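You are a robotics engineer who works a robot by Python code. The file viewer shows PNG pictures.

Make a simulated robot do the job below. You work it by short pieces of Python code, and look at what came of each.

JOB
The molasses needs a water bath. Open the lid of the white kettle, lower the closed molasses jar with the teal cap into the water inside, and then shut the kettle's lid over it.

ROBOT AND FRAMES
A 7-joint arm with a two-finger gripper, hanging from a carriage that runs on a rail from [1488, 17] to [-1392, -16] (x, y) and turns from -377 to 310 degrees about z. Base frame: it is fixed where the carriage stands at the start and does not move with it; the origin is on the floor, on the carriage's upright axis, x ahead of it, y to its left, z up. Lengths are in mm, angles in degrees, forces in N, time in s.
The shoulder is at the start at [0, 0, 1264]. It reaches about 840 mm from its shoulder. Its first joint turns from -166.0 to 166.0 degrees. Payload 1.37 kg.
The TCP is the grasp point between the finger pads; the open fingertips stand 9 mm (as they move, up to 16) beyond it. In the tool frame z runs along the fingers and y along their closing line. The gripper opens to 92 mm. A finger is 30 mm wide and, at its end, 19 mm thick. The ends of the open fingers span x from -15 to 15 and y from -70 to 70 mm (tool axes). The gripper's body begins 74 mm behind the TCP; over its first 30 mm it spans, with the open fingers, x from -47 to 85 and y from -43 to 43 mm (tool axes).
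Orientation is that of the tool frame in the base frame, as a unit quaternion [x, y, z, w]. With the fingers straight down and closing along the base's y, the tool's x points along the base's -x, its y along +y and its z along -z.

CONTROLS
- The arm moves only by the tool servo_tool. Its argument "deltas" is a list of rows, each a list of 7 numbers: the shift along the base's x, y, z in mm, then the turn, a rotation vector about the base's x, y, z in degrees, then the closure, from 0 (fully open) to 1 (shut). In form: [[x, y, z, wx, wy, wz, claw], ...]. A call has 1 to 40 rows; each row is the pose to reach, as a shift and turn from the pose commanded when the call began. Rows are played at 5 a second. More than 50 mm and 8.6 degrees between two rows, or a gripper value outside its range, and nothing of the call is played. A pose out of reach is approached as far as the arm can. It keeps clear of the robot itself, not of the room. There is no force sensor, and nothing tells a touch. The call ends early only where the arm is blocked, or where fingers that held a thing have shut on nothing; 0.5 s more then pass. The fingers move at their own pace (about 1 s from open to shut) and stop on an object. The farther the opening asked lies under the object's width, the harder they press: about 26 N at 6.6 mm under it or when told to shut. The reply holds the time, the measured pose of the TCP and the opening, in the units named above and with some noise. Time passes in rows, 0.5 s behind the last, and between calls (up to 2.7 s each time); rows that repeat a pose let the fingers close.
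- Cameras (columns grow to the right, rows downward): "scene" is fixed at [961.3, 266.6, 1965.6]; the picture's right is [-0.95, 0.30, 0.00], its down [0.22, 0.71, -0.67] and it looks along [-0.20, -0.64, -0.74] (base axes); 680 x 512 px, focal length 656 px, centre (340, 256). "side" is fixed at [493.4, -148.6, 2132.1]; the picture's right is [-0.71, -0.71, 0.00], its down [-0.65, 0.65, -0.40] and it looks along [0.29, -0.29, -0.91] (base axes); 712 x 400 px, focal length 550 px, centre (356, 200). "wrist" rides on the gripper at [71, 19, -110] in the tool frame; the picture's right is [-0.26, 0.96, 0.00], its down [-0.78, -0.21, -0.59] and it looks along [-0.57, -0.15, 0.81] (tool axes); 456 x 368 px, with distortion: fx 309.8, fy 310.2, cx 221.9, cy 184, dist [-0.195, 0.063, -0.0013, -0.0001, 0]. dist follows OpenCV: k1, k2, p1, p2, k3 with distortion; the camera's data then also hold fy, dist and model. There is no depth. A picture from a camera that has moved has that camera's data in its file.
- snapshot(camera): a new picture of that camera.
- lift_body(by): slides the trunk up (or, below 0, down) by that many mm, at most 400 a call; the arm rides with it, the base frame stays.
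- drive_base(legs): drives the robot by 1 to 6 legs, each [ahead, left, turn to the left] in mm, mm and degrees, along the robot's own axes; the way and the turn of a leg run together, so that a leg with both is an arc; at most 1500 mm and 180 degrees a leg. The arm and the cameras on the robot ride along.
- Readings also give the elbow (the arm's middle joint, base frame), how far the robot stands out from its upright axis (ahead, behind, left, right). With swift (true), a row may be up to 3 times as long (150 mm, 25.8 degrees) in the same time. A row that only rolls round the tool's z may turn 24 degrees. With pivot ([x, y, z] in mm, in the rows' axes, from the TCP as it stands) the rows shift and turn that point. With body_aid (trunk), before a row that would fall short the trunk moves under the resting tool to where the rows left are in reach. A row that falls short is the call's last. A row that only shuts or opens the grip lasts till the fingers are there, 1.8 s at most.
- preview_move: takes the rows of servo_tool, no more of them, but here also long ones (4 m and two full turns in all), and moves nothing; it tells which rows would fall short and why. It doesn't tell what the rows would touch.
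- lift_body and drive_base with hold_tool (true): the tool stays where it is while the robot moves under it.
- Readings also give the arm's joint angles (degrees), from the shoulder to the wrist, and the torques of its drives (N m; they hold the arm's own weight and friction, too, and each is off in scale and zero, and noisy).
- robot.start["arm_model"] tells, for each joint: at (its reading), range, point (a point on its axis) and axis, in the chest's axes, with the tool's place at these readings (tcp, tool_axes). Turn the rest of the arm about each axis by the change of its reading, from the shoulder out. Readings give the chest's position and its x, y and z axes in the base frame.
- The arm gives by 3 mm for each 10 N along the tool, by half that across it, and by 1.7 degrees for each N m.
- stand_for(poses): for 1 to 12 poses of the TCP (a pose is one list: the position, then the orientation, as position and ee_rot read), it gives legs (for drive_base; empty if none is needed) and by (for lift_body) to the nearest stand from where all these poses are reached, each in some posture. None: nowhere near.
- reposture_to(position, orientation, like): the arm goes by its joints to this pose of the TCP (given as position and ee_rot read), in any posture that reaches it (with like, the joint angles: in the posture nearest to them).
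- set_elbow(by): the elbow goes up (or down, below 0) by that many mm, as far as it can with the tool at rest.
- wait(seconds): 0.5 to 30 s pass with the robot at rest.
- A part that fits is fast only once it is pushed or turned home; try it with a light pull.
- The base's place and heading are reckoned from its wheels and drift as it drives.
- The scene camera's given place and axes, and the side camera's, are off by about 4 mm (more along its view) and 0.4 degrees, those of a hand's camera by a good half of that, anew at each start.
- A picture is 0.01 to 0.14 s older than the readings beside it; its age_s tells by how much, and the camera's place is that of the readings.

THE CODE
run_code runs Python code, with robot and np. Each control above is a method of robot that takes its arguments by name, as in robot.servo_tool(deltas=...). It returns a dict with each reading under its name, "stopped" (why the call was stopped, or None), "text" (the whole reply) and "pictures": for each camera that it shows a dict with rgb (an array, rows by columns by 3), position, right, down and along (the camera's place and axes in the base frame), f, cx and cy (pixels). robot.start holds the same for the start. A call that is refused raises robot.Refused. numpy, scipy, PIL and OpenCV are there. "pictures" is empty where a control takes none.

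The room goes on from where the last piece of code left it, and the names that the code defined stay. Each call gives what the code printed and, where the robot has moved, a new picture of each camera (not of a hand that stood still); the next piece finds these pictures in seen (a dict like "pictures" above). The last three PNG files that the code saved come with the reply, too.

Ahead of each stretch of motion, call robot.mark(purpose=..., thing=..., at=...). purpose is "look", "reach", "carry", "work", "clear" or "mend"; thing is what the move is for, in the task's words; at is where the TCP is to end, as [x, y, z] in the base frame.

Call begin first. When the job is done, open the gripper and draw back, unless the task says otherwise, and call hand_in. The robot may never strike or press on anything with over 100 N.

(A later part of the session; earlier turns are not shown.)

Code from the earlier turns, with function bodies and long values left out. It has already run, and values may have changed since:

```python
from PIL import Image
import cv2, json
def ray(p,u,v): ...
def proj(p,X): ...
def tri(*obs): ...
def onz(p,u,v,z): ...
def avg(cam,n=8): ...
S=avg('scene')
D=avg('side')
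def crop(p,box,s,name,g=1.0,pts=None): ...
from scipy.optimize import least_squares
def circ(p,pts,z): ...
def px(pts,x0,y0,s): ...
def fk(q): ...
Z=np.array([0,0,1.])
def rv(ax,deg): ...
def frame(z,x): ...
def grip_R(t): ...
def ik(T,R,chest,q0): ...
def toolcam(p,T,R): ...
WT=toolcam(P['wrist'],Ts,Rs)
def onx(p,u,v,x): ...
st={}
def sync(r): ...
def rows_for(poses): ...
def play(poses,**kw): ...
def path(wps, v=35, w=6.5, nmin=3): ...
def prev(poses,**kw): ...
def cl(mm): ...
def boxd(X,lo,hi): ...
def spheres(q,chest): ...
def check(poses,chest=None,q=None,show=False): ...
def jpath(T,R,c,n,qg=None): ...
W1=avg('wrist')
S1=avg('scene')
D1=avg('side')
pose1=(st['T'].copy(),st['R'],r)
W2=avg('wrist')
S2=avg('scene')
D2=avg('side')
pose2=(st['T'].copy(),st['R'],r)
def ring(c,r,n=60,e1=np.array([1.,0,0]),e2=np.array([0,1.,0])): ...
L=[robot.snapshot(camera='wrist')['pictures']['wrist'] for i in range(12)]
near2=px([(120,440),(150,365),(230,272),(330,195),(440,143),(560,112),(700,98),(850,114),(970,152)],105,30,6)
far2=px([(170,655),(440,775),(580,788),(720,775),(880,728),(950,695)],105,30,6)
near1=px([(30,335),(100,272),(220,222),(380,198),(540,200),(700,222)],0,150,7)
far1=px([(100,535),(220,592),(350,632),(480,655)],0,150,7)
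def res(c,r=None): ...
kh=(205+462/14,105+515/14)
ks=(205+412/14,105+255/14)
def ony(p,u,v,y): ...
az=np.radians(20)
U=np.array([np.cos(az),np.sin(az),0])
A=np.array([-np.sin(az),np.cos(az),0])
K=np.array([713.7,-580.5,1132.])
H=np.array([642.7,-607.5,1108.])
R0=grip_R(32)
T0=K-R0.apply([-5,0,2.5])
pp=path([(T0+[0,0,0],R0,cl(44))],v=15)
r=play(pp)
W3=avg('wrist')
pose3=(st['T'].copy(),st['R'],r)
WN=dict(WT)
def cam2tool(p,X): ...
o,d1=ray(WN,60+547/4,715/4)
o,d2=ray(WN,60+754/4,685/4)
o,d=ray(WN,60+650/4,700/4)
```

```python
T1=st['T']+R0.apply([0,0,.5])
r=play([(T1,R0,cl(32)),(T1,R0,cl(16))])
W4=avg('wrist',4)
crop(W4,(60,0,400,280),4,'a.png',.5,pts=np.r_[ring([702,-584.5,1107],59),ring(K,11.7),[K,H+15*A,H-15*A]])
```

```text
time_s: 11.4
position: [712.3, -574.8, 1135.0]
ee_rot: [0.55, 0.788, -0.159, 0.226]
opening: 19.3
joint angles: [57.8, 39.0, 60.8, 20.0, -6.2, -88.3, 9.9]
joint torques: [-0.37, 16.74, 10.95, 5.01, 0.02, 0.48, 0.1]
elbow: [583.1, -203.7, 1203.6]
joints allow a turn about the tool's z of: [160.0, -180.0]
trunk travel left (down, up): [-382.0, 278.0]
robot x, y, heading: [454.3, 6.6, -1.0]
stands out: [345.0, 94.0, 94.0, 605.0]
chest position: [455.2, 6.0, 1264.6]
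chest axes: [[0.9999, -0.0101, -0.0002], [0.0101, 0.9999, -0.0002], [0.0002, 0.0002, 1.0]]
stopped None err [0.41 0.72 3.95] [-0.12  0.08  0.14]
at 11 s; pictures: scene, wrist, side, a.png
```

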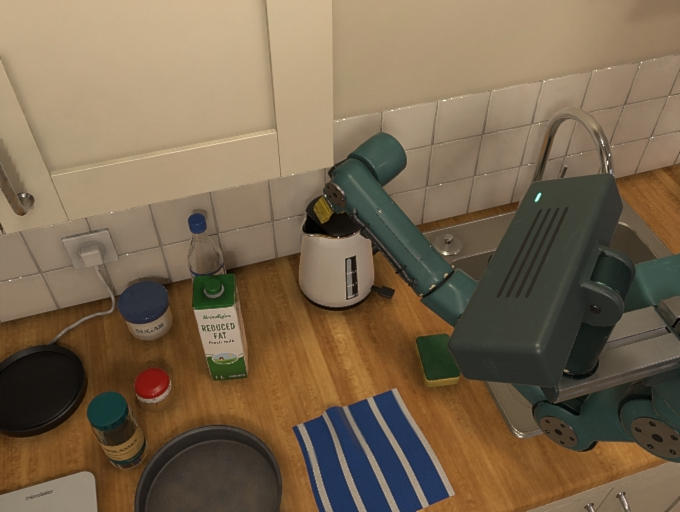

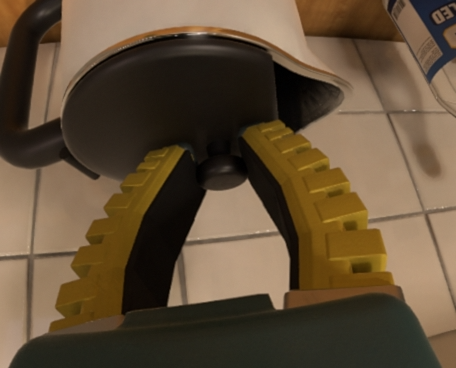

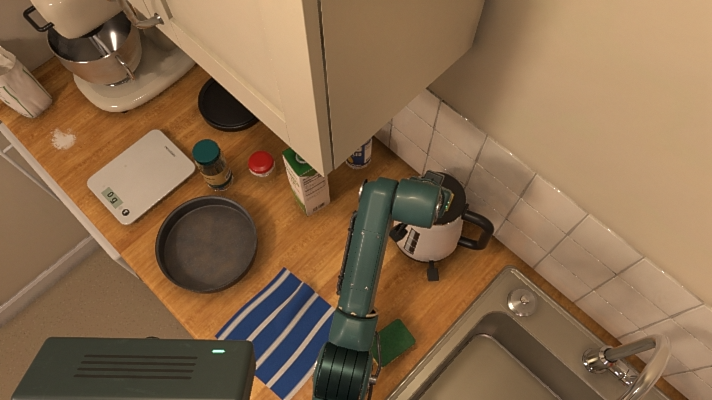

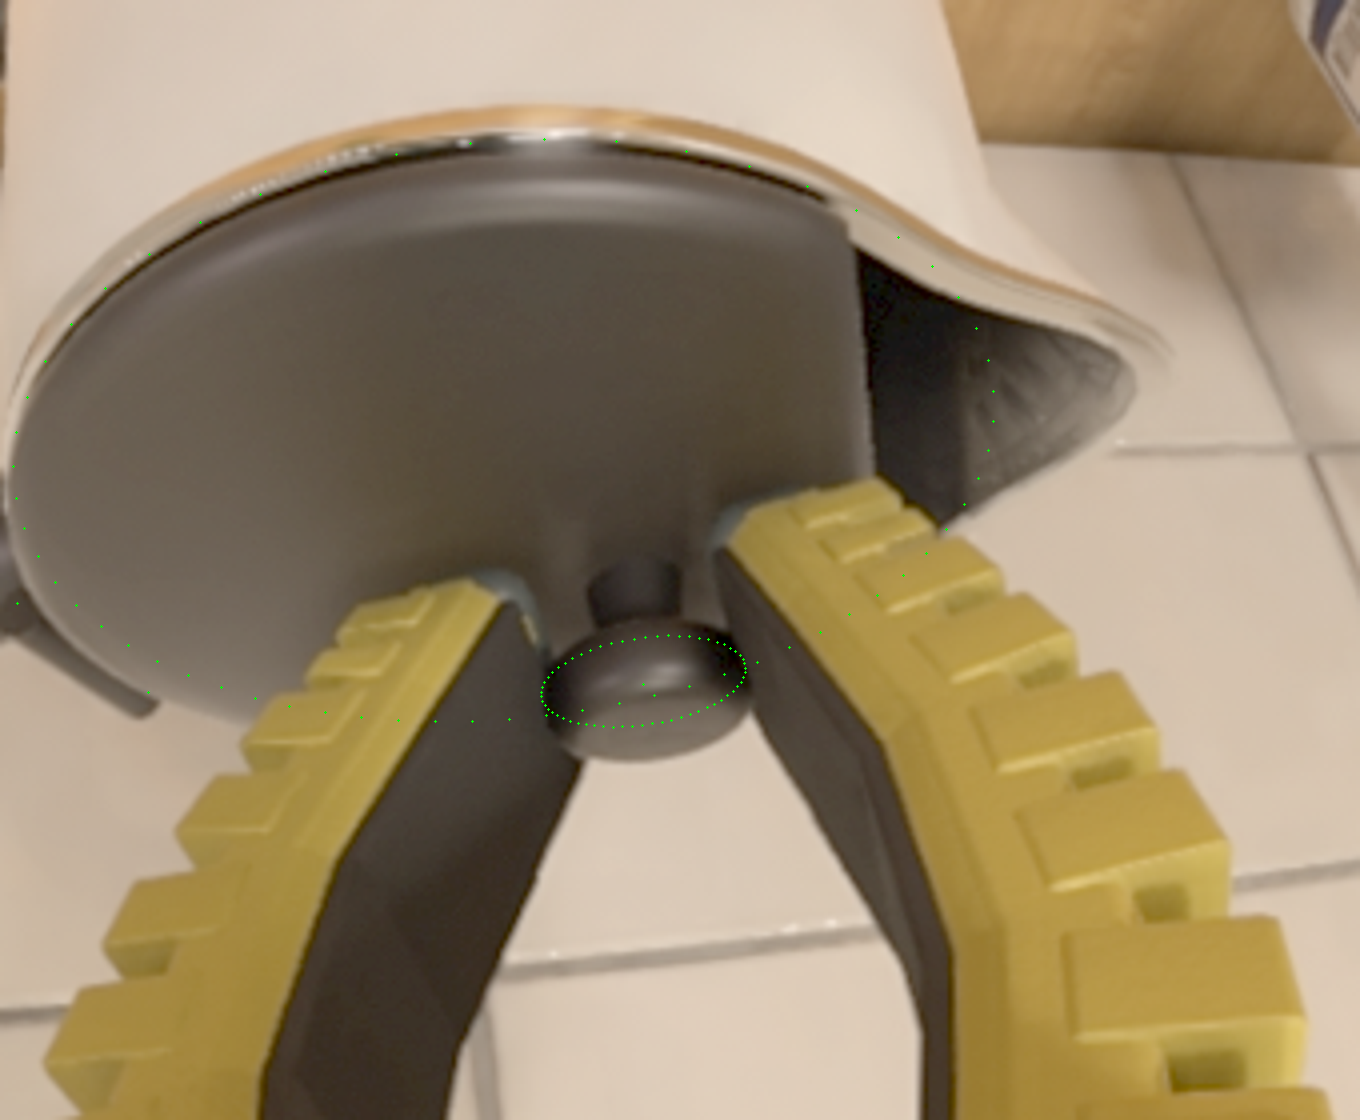

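```python
Tg=np.array([712,-574.6,1133.7]);cg=cl(16)
def lidpose(th,T=None,R=None):
    r=rv(A,-th);return H+r.apply((Tg if T is None else T)-H),r*(R0 if R is None else R)
def arc(a,b,c,step=5.5):
    n=int(np.ceil(abs(b-a)/step))+2
    sp=np.minimum(1,np.minimum(np.arange(1,n+1),np.arange(n,0,-1))/3);ss=np.cumsum(sp)/sp.sum()
    return [(*lidpose(a+(b-a)*s),c) for s in ss]
C=np.array([702,-584.5,1107.])
def lidpts(th):
    X=np.r_[ring(C,59),ring(K,11.7,20)];return np.r_[H+rv(A,-th).apply(X-H),ring(C,59),[H+15*A,H-15*A]]
check(arc(0,105,cg));prev(arc(0,105,cg))
robot.mark(purpose='work',thing="kettle's lid",at=lidpose(95)[0].tolist())
r=play(arc(0,50,cg))
W5=avg('wrist',4);crop(W5,(0,0,456,368),3,'a.png',.5,pts=lidpts(50))
```

```text
ik err 0.0 {'cab': (59, 0), 'cabhandle': (380, 0), 'wall': (42, 20), 'milk': (172, 0), 'tap': (68, 21), 'bottle': (166, 0)}
every row is in reach
time_s: 14.3
position: [669.3, -590.0, 1184.3]
ee_rot: [0.596, 0.646, 0.188, 0.439]
opening: 17.5
joint angles: [81.0, 40.5, 62.4, 20.0, 48.0, -88.1, 17.9]
joint torques: [0.39, 20.64, 14.7, 8.19, 0.55, 1.22, -0.1]
elbow: [490.3, -238.1, 1211.7]
joints allow a turn about the tool's z of: [160.0, -200.0]
trunk travel left (down, up): [-382.0, 278.0]
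robot x, y, heading: [454.3, 6.6, -1.0]
stands out: [345.0, 94.0, 94.0, 618.0]
chest position: [455.3, 6.4, 1264.6]
chest axes: [[0.9999, -0.0101, -0.0001], [0.0101, 0.9999, 0.0002], [0.0001, -0.0002, 1.0]]
stopped None err [1.44 0.66 1.28] [-0.14 -0.02 -0.23]
at 14 s; pictures: scene, wrist, side, a.png
```

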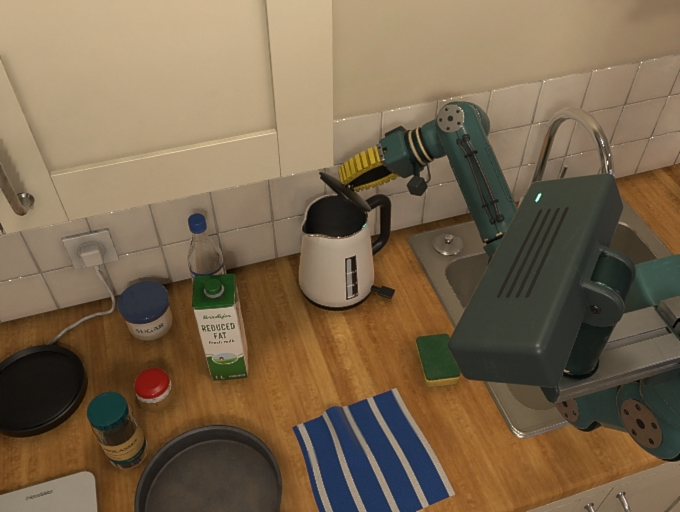

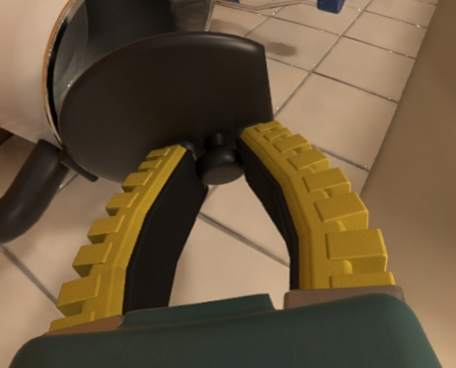

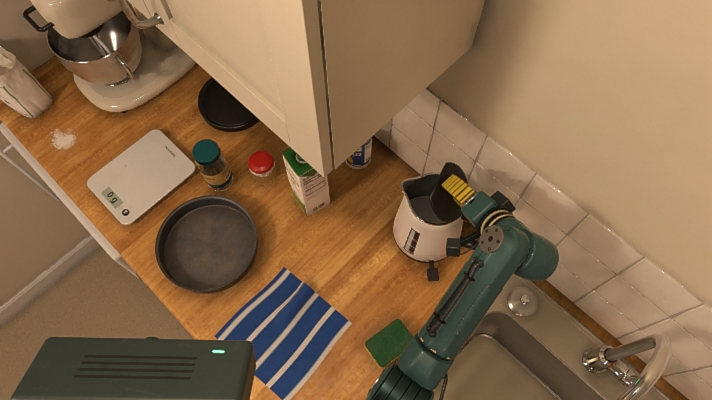

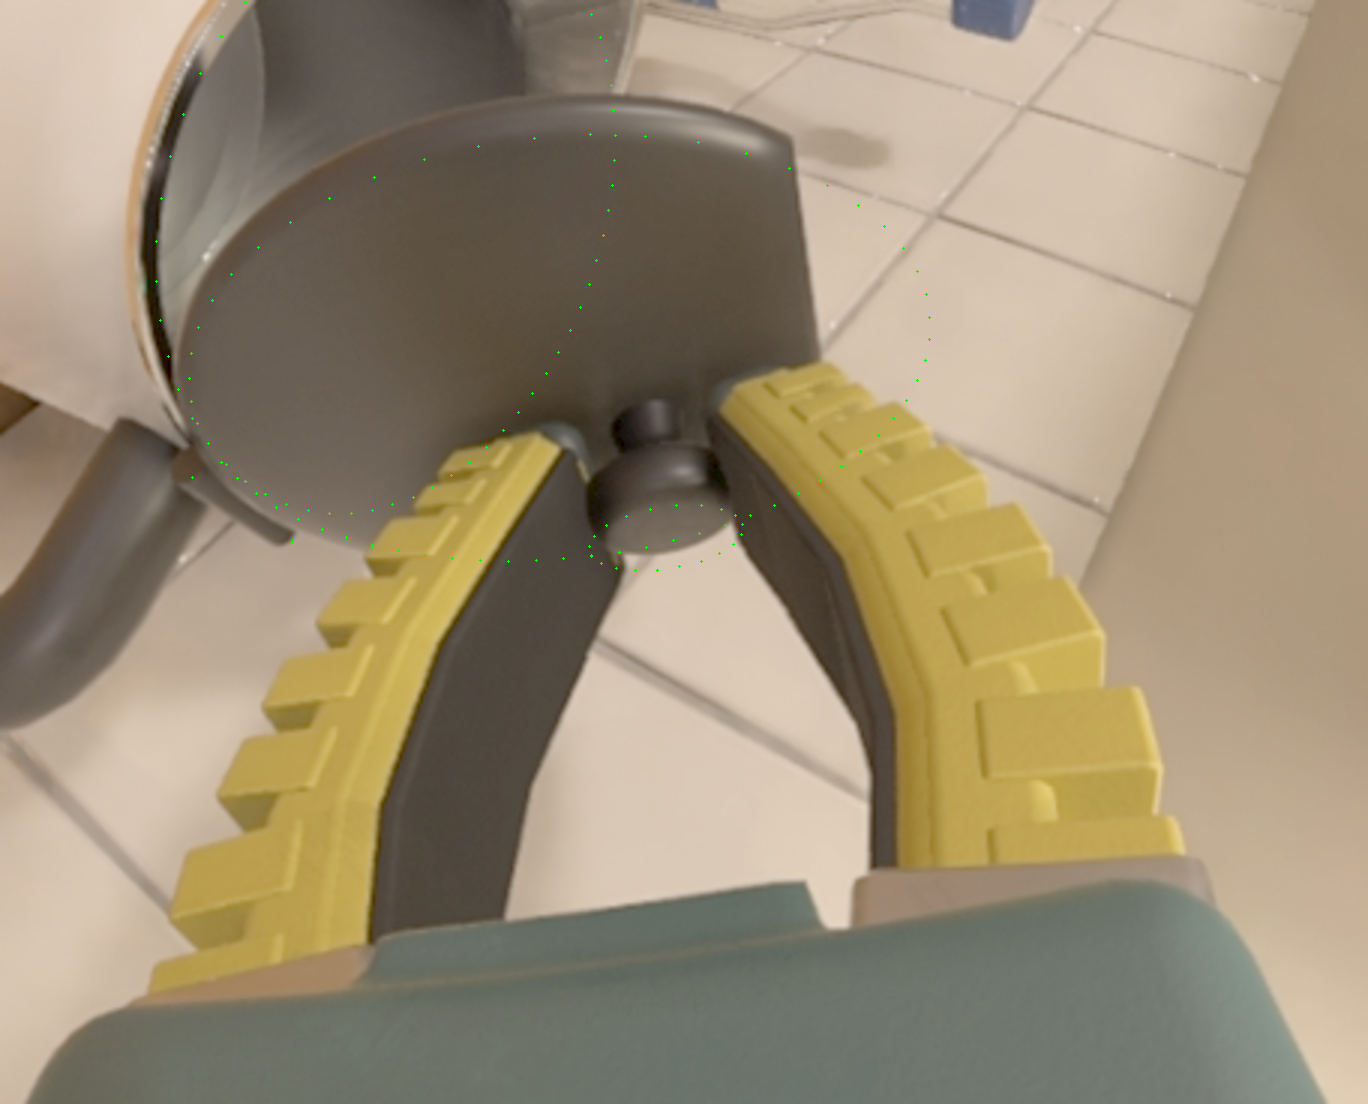

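```python
cg=cl(12.3);Tg=Tg-1.0*U
r=play(arc(50,90,cg,5))
W6=avg('wrist',4);crop(W6,(0,0,456,368),3,'a.png',.5,pts=lidpts(87))
S6=avg('scene',4);crop(S6,(280,130,430,320),5,'b.png',.6)
```

```text
time_s: 16.8
position: [619.1, -608.4, 1185.8]
ee_rot: [0.549, 0.45, 0.441, 0.55]
opening: 15.6
joint angles: [94.8, 44.1, 46.9, 16.7, 87.7, -83.8, 17.3]
joint torques: [2.22, 21.01, 13.95, 7.22, 1.54, 0.68, 0.23]
elbow: [432.6, -256.3, 1185.9]
joints allow a turn about the tool's z of: [160.0, -200.0]
trunk travel left (down, up): [-382.0, 278.0]
robot x, y, heading: [454.3, 6.6, -1.0]
stands out: [345.0, 94.0, 94.0, 641.0]
chest position: [454.7, 6.2, 1264.2]
chest axes: [[0.9999, -0.0101, 0.0002], [0.0101, 0.9999, 0.0001], [-0.0002, -0.0001, 1.0]]
stopped None err [3.02 1.11 2.43] [-0.52  0.52  0.07]
at 17 s; pictures: scene, wrist, side, a.png, b.png
```

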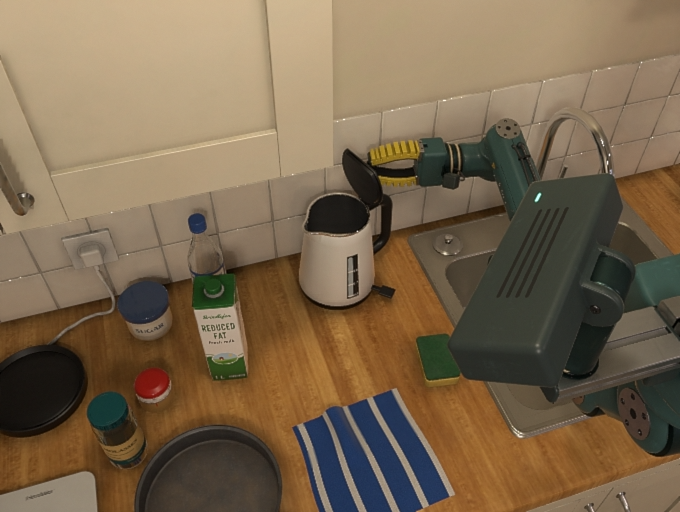

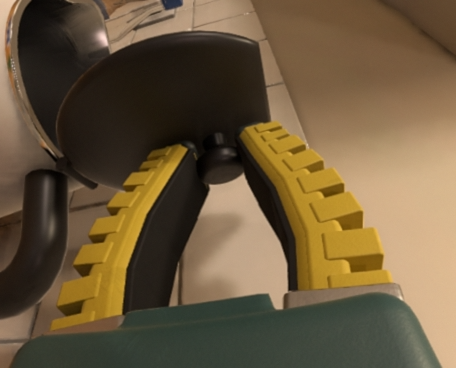

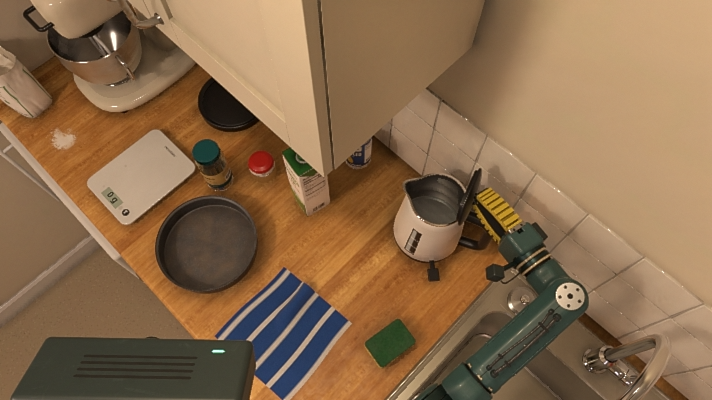

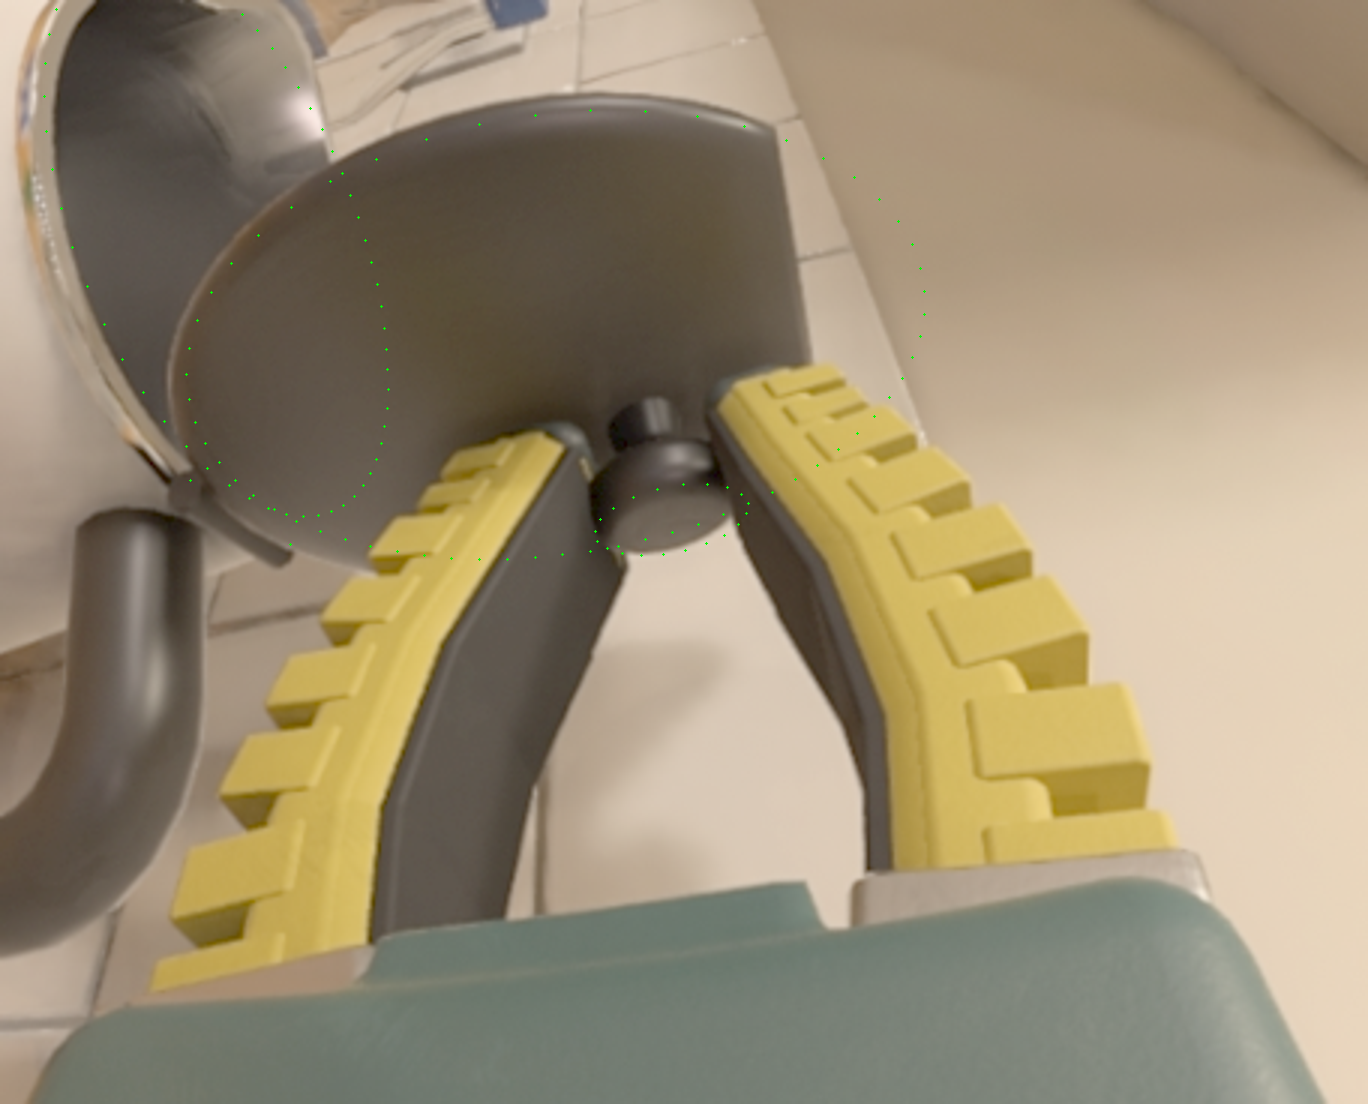

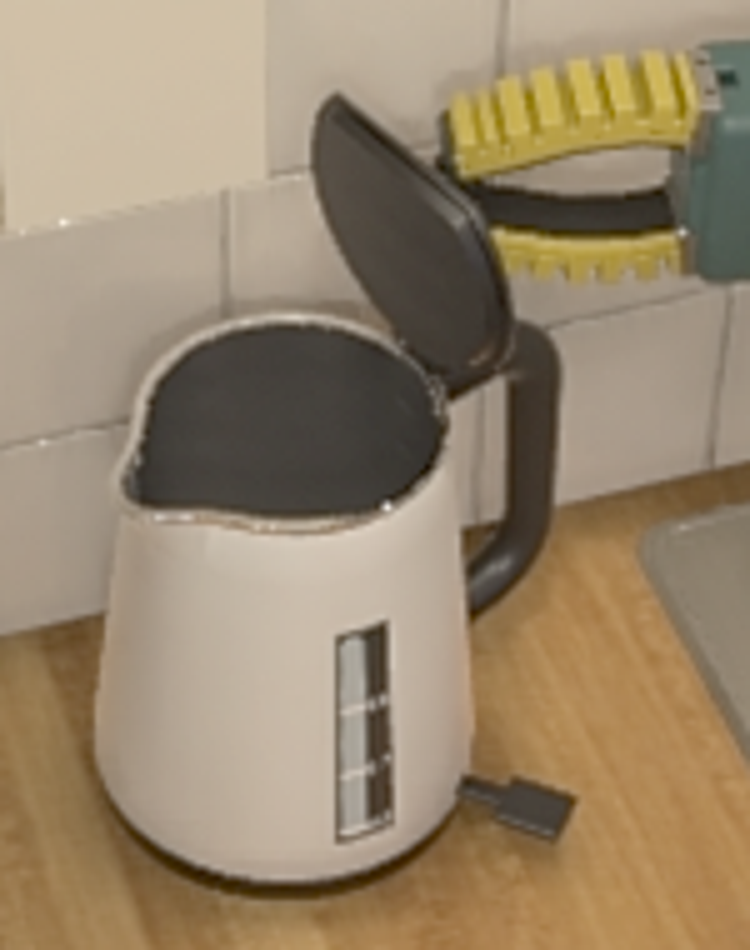

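```python
D6=avg('side',6)
def shift(p,q,box,m=6):
    s=8
    a=cv2.resize(cv2.cvtColor(p['rgb'],cv2.COLOR_RGB2GRAY),None,fx=s,fy=s,interpolation=cv2.INTER_CUBIC)
    b=cv2.resize(cv2.cvtColor(q['rgb'],cv2.COLOR_RGB2GRAY),None,fx=s,fy=s,interpolation=cv2.INTER_CUBIC)
    x0,y0,x1,y1=box
    R_=cv2.matchTemplate(b[(y0-m)*s:(y1+m)*s,(x0-m)*s:(x1+m)*s],a[y0*s:y1*s,x0*s:x1*s],cv2.TM_CCOEFF_NORMED)
    _,v,_,l=cv2.minMaxLoc(R_);return np.array(l)/s-m,round(v,2)
def kshift(s,d):
    print('S spout',shift(S,s,(298,224,318,240)),'gauge',shift(S,s,(342,254,362,302)),'switch',shift(S,s,(372,282,398,302)),'base',shift(S,s,(296,285,335,314)))
    print('D spout',shift(D,d,(398,176,414,194)),'gauge',shift(D,d,(402,226,422,256)),'switch',shift(D,d,(424,260,442,284)),'base',shift(D,d,(390,232,412,262)))
kshift(S6,D6)
crop(D6,(385,150,515,290),7,'a.png',.6)
# lid corners
ca=C+41*U+39*A+2*Z;cb=C+41*U-39*A+2*Z
for th in (78,82,86,90):
    X=H+rv(A,-th).apply(np.array([ca,cb])-H);print(th,(proj(W6,X)*3).round().ravel(),((proj(S6,X-[3.6,-1,7])-[280,130])*5).round().ravel())
print((proj(W3,[ca])-[60,0])*4)
```

```text
S spout (array([ 2., -2.]), 0.98) gauge (array([ 1.25, -1.12]), 0.96) switch (array([ 0.25, -0.5 ]), 0.99) base (array([ 0.25, -1.  ]), 1.0)
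D spout (array([2. , 0.5]), 0.97) gauge (array([1.25, 0.38]), 0.96) switch (array([0.5, 0. ]), 0.98) base (array([0.88, 0.5 ]), 0.96)
78 [754.  88. 806. 388.] [443. 219. 308. 108.]
82 [773. 123. 819. 417.] [459. 208. 323.  98.]
86 [790. 161. 830. 448.] [475. 198. 339.  88.]
90 [804. 204. 839. 480.] [490. 190. 355.  80.]
[[815.7  250.76]]
at 17 s; pictures: a.png
```

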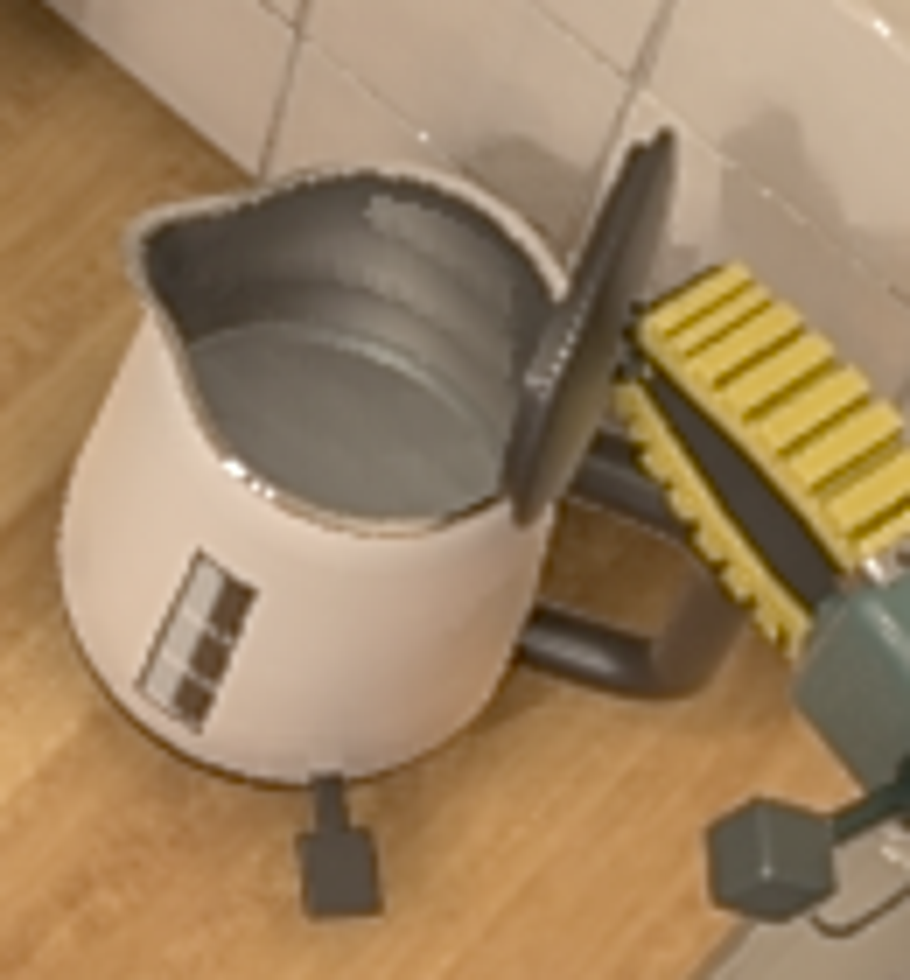

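```python
Tg=Tg+1.5*U
robot.mark(purpose='clear',thing="kettle's lid",at=lidpose(84)[0].tolist())
r=play([(*lidpose(t),cg) for t in (89,87,85,84)]+[(*lidpose(84),cl(24)),(*lidpose(84),cl(36))])
W7=avg('wrist',4);S7=avg('scene',6);D7=avg('side',6);kshift(S7,D7)
crop(W7,(0,0,456,368),3,'a.png',.5,pts=lidpts(80))
```

```text
time_s: 18.7
position: [624.5, -606.3, 1189.0]
ee_rot: [0.562, 0.479, 0.409, 0.536]
opening: 37.0
joint angles: [93.4, 42.6, 50.0, 18.8, 82.1, -84.2, 19.0]
joint torques: [0.54, 19.66, 14.22, 6.74, 1.18, 0.45, -0.01]
elbow: [438.3, -252.4, 1190.3]
joints allow a turn about the tool's z of: [160.0, -200.0]
trunk travel left (down, up): [-382.0, 278.0]
robot x, y, heading: [454.3, 6.6, -1.0]
stands out: [345.0, 94.0, 94.0, 638.0]
chest position: [454.5, 6.1, 1264.2]
chest axes: [[0.9999, -0.0101, 0.0], [0.0101, 0.9999, 0.0], [0.0, 0.0, 1.0]]
stopped None err [0.73 0.41 1.86] [ 0.12  0.1  -0.08]
S spout (array([0.25, 0.25]), 0.98) gauge (array([ 0.62, -0.12]), 0.97) switch (array([ 0.38, -0.25]), 0.99) base (array([0.25, 0.  ]), 1.0)
D spout (array([0. , 0.5]), 0.97) gauge (array([0.38, 0.38]), 0.99) switch (array([0.38, 0.12]), 0.98) base (array([0.25, 0.38]), 0.98)
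at 19 s; pictures: scene, wrist, side, a.png
```

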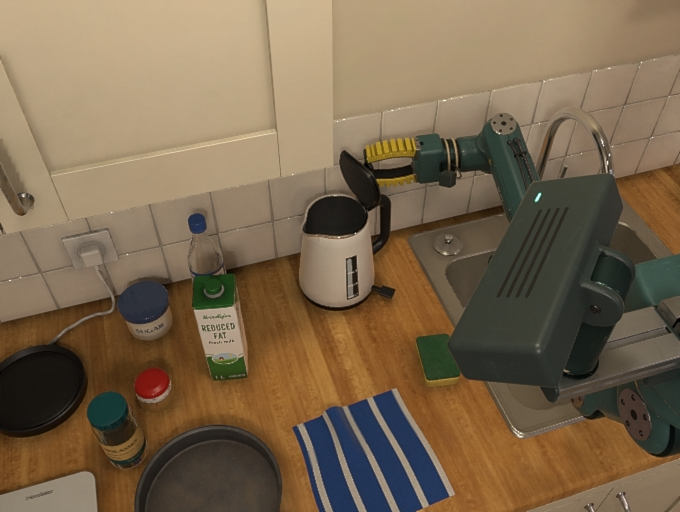

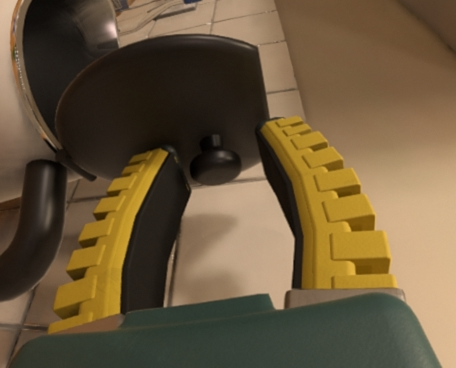

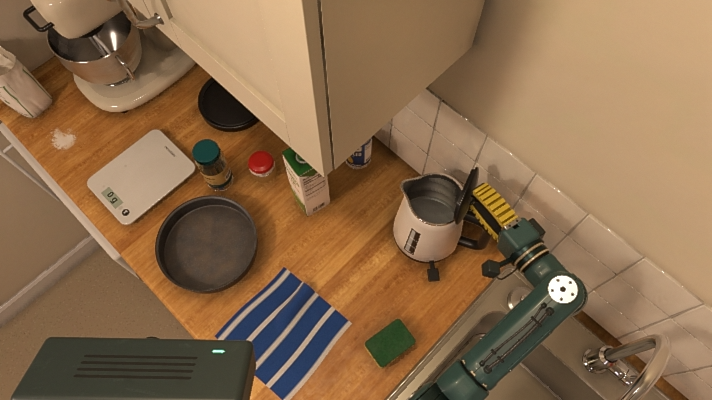

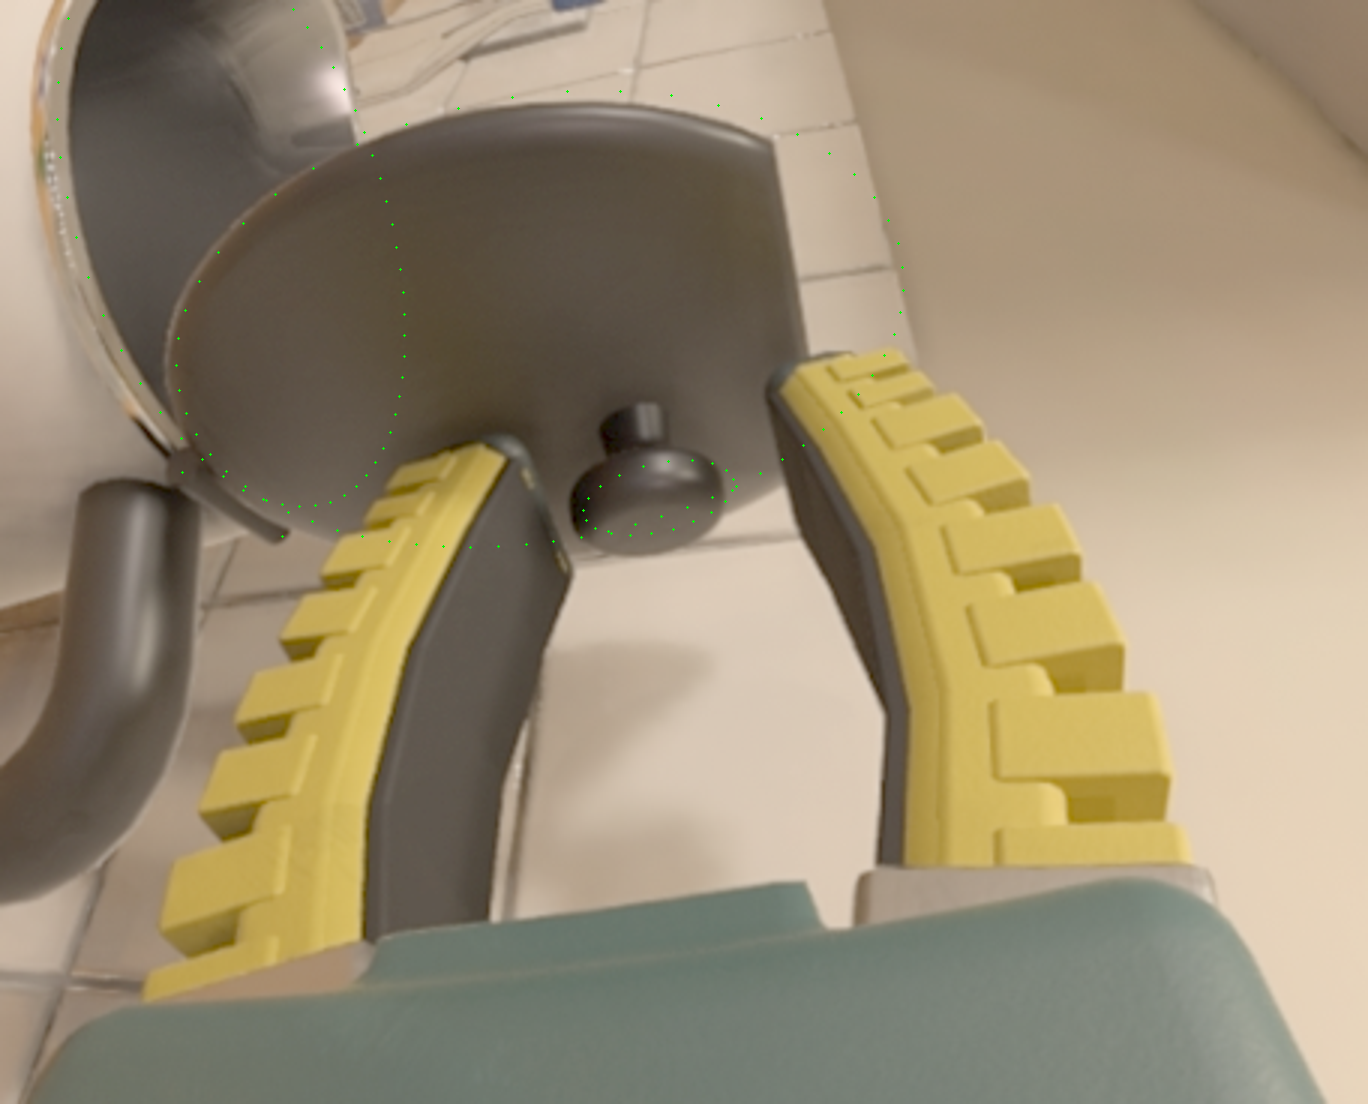

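```python
pose7=(st['T'].copy(),st['R'],st['r'])
crop(S7,(290,100,540,250),6,'a.png',.6)
crop(D7,(390,155,600,325),7,'b.png',.6)
im=Image.new('RGB',(1440,1440))
for i,(p,b) in enumerate(((S1,(285,160,405,280)),(D1,(285,170,405,290)),(S2,(320,115,440,235)),(D2,(340,165,460,285)))):
    crop(p,b,6,'t.png',.6);im.paste(Image.open('t.png'),(720*(i%2),720*(i//2)))
import os;os.remove('t.png')
im.save('c.png')
```

```text
at 19 s; pictures: a.png, b.png, c.png
```

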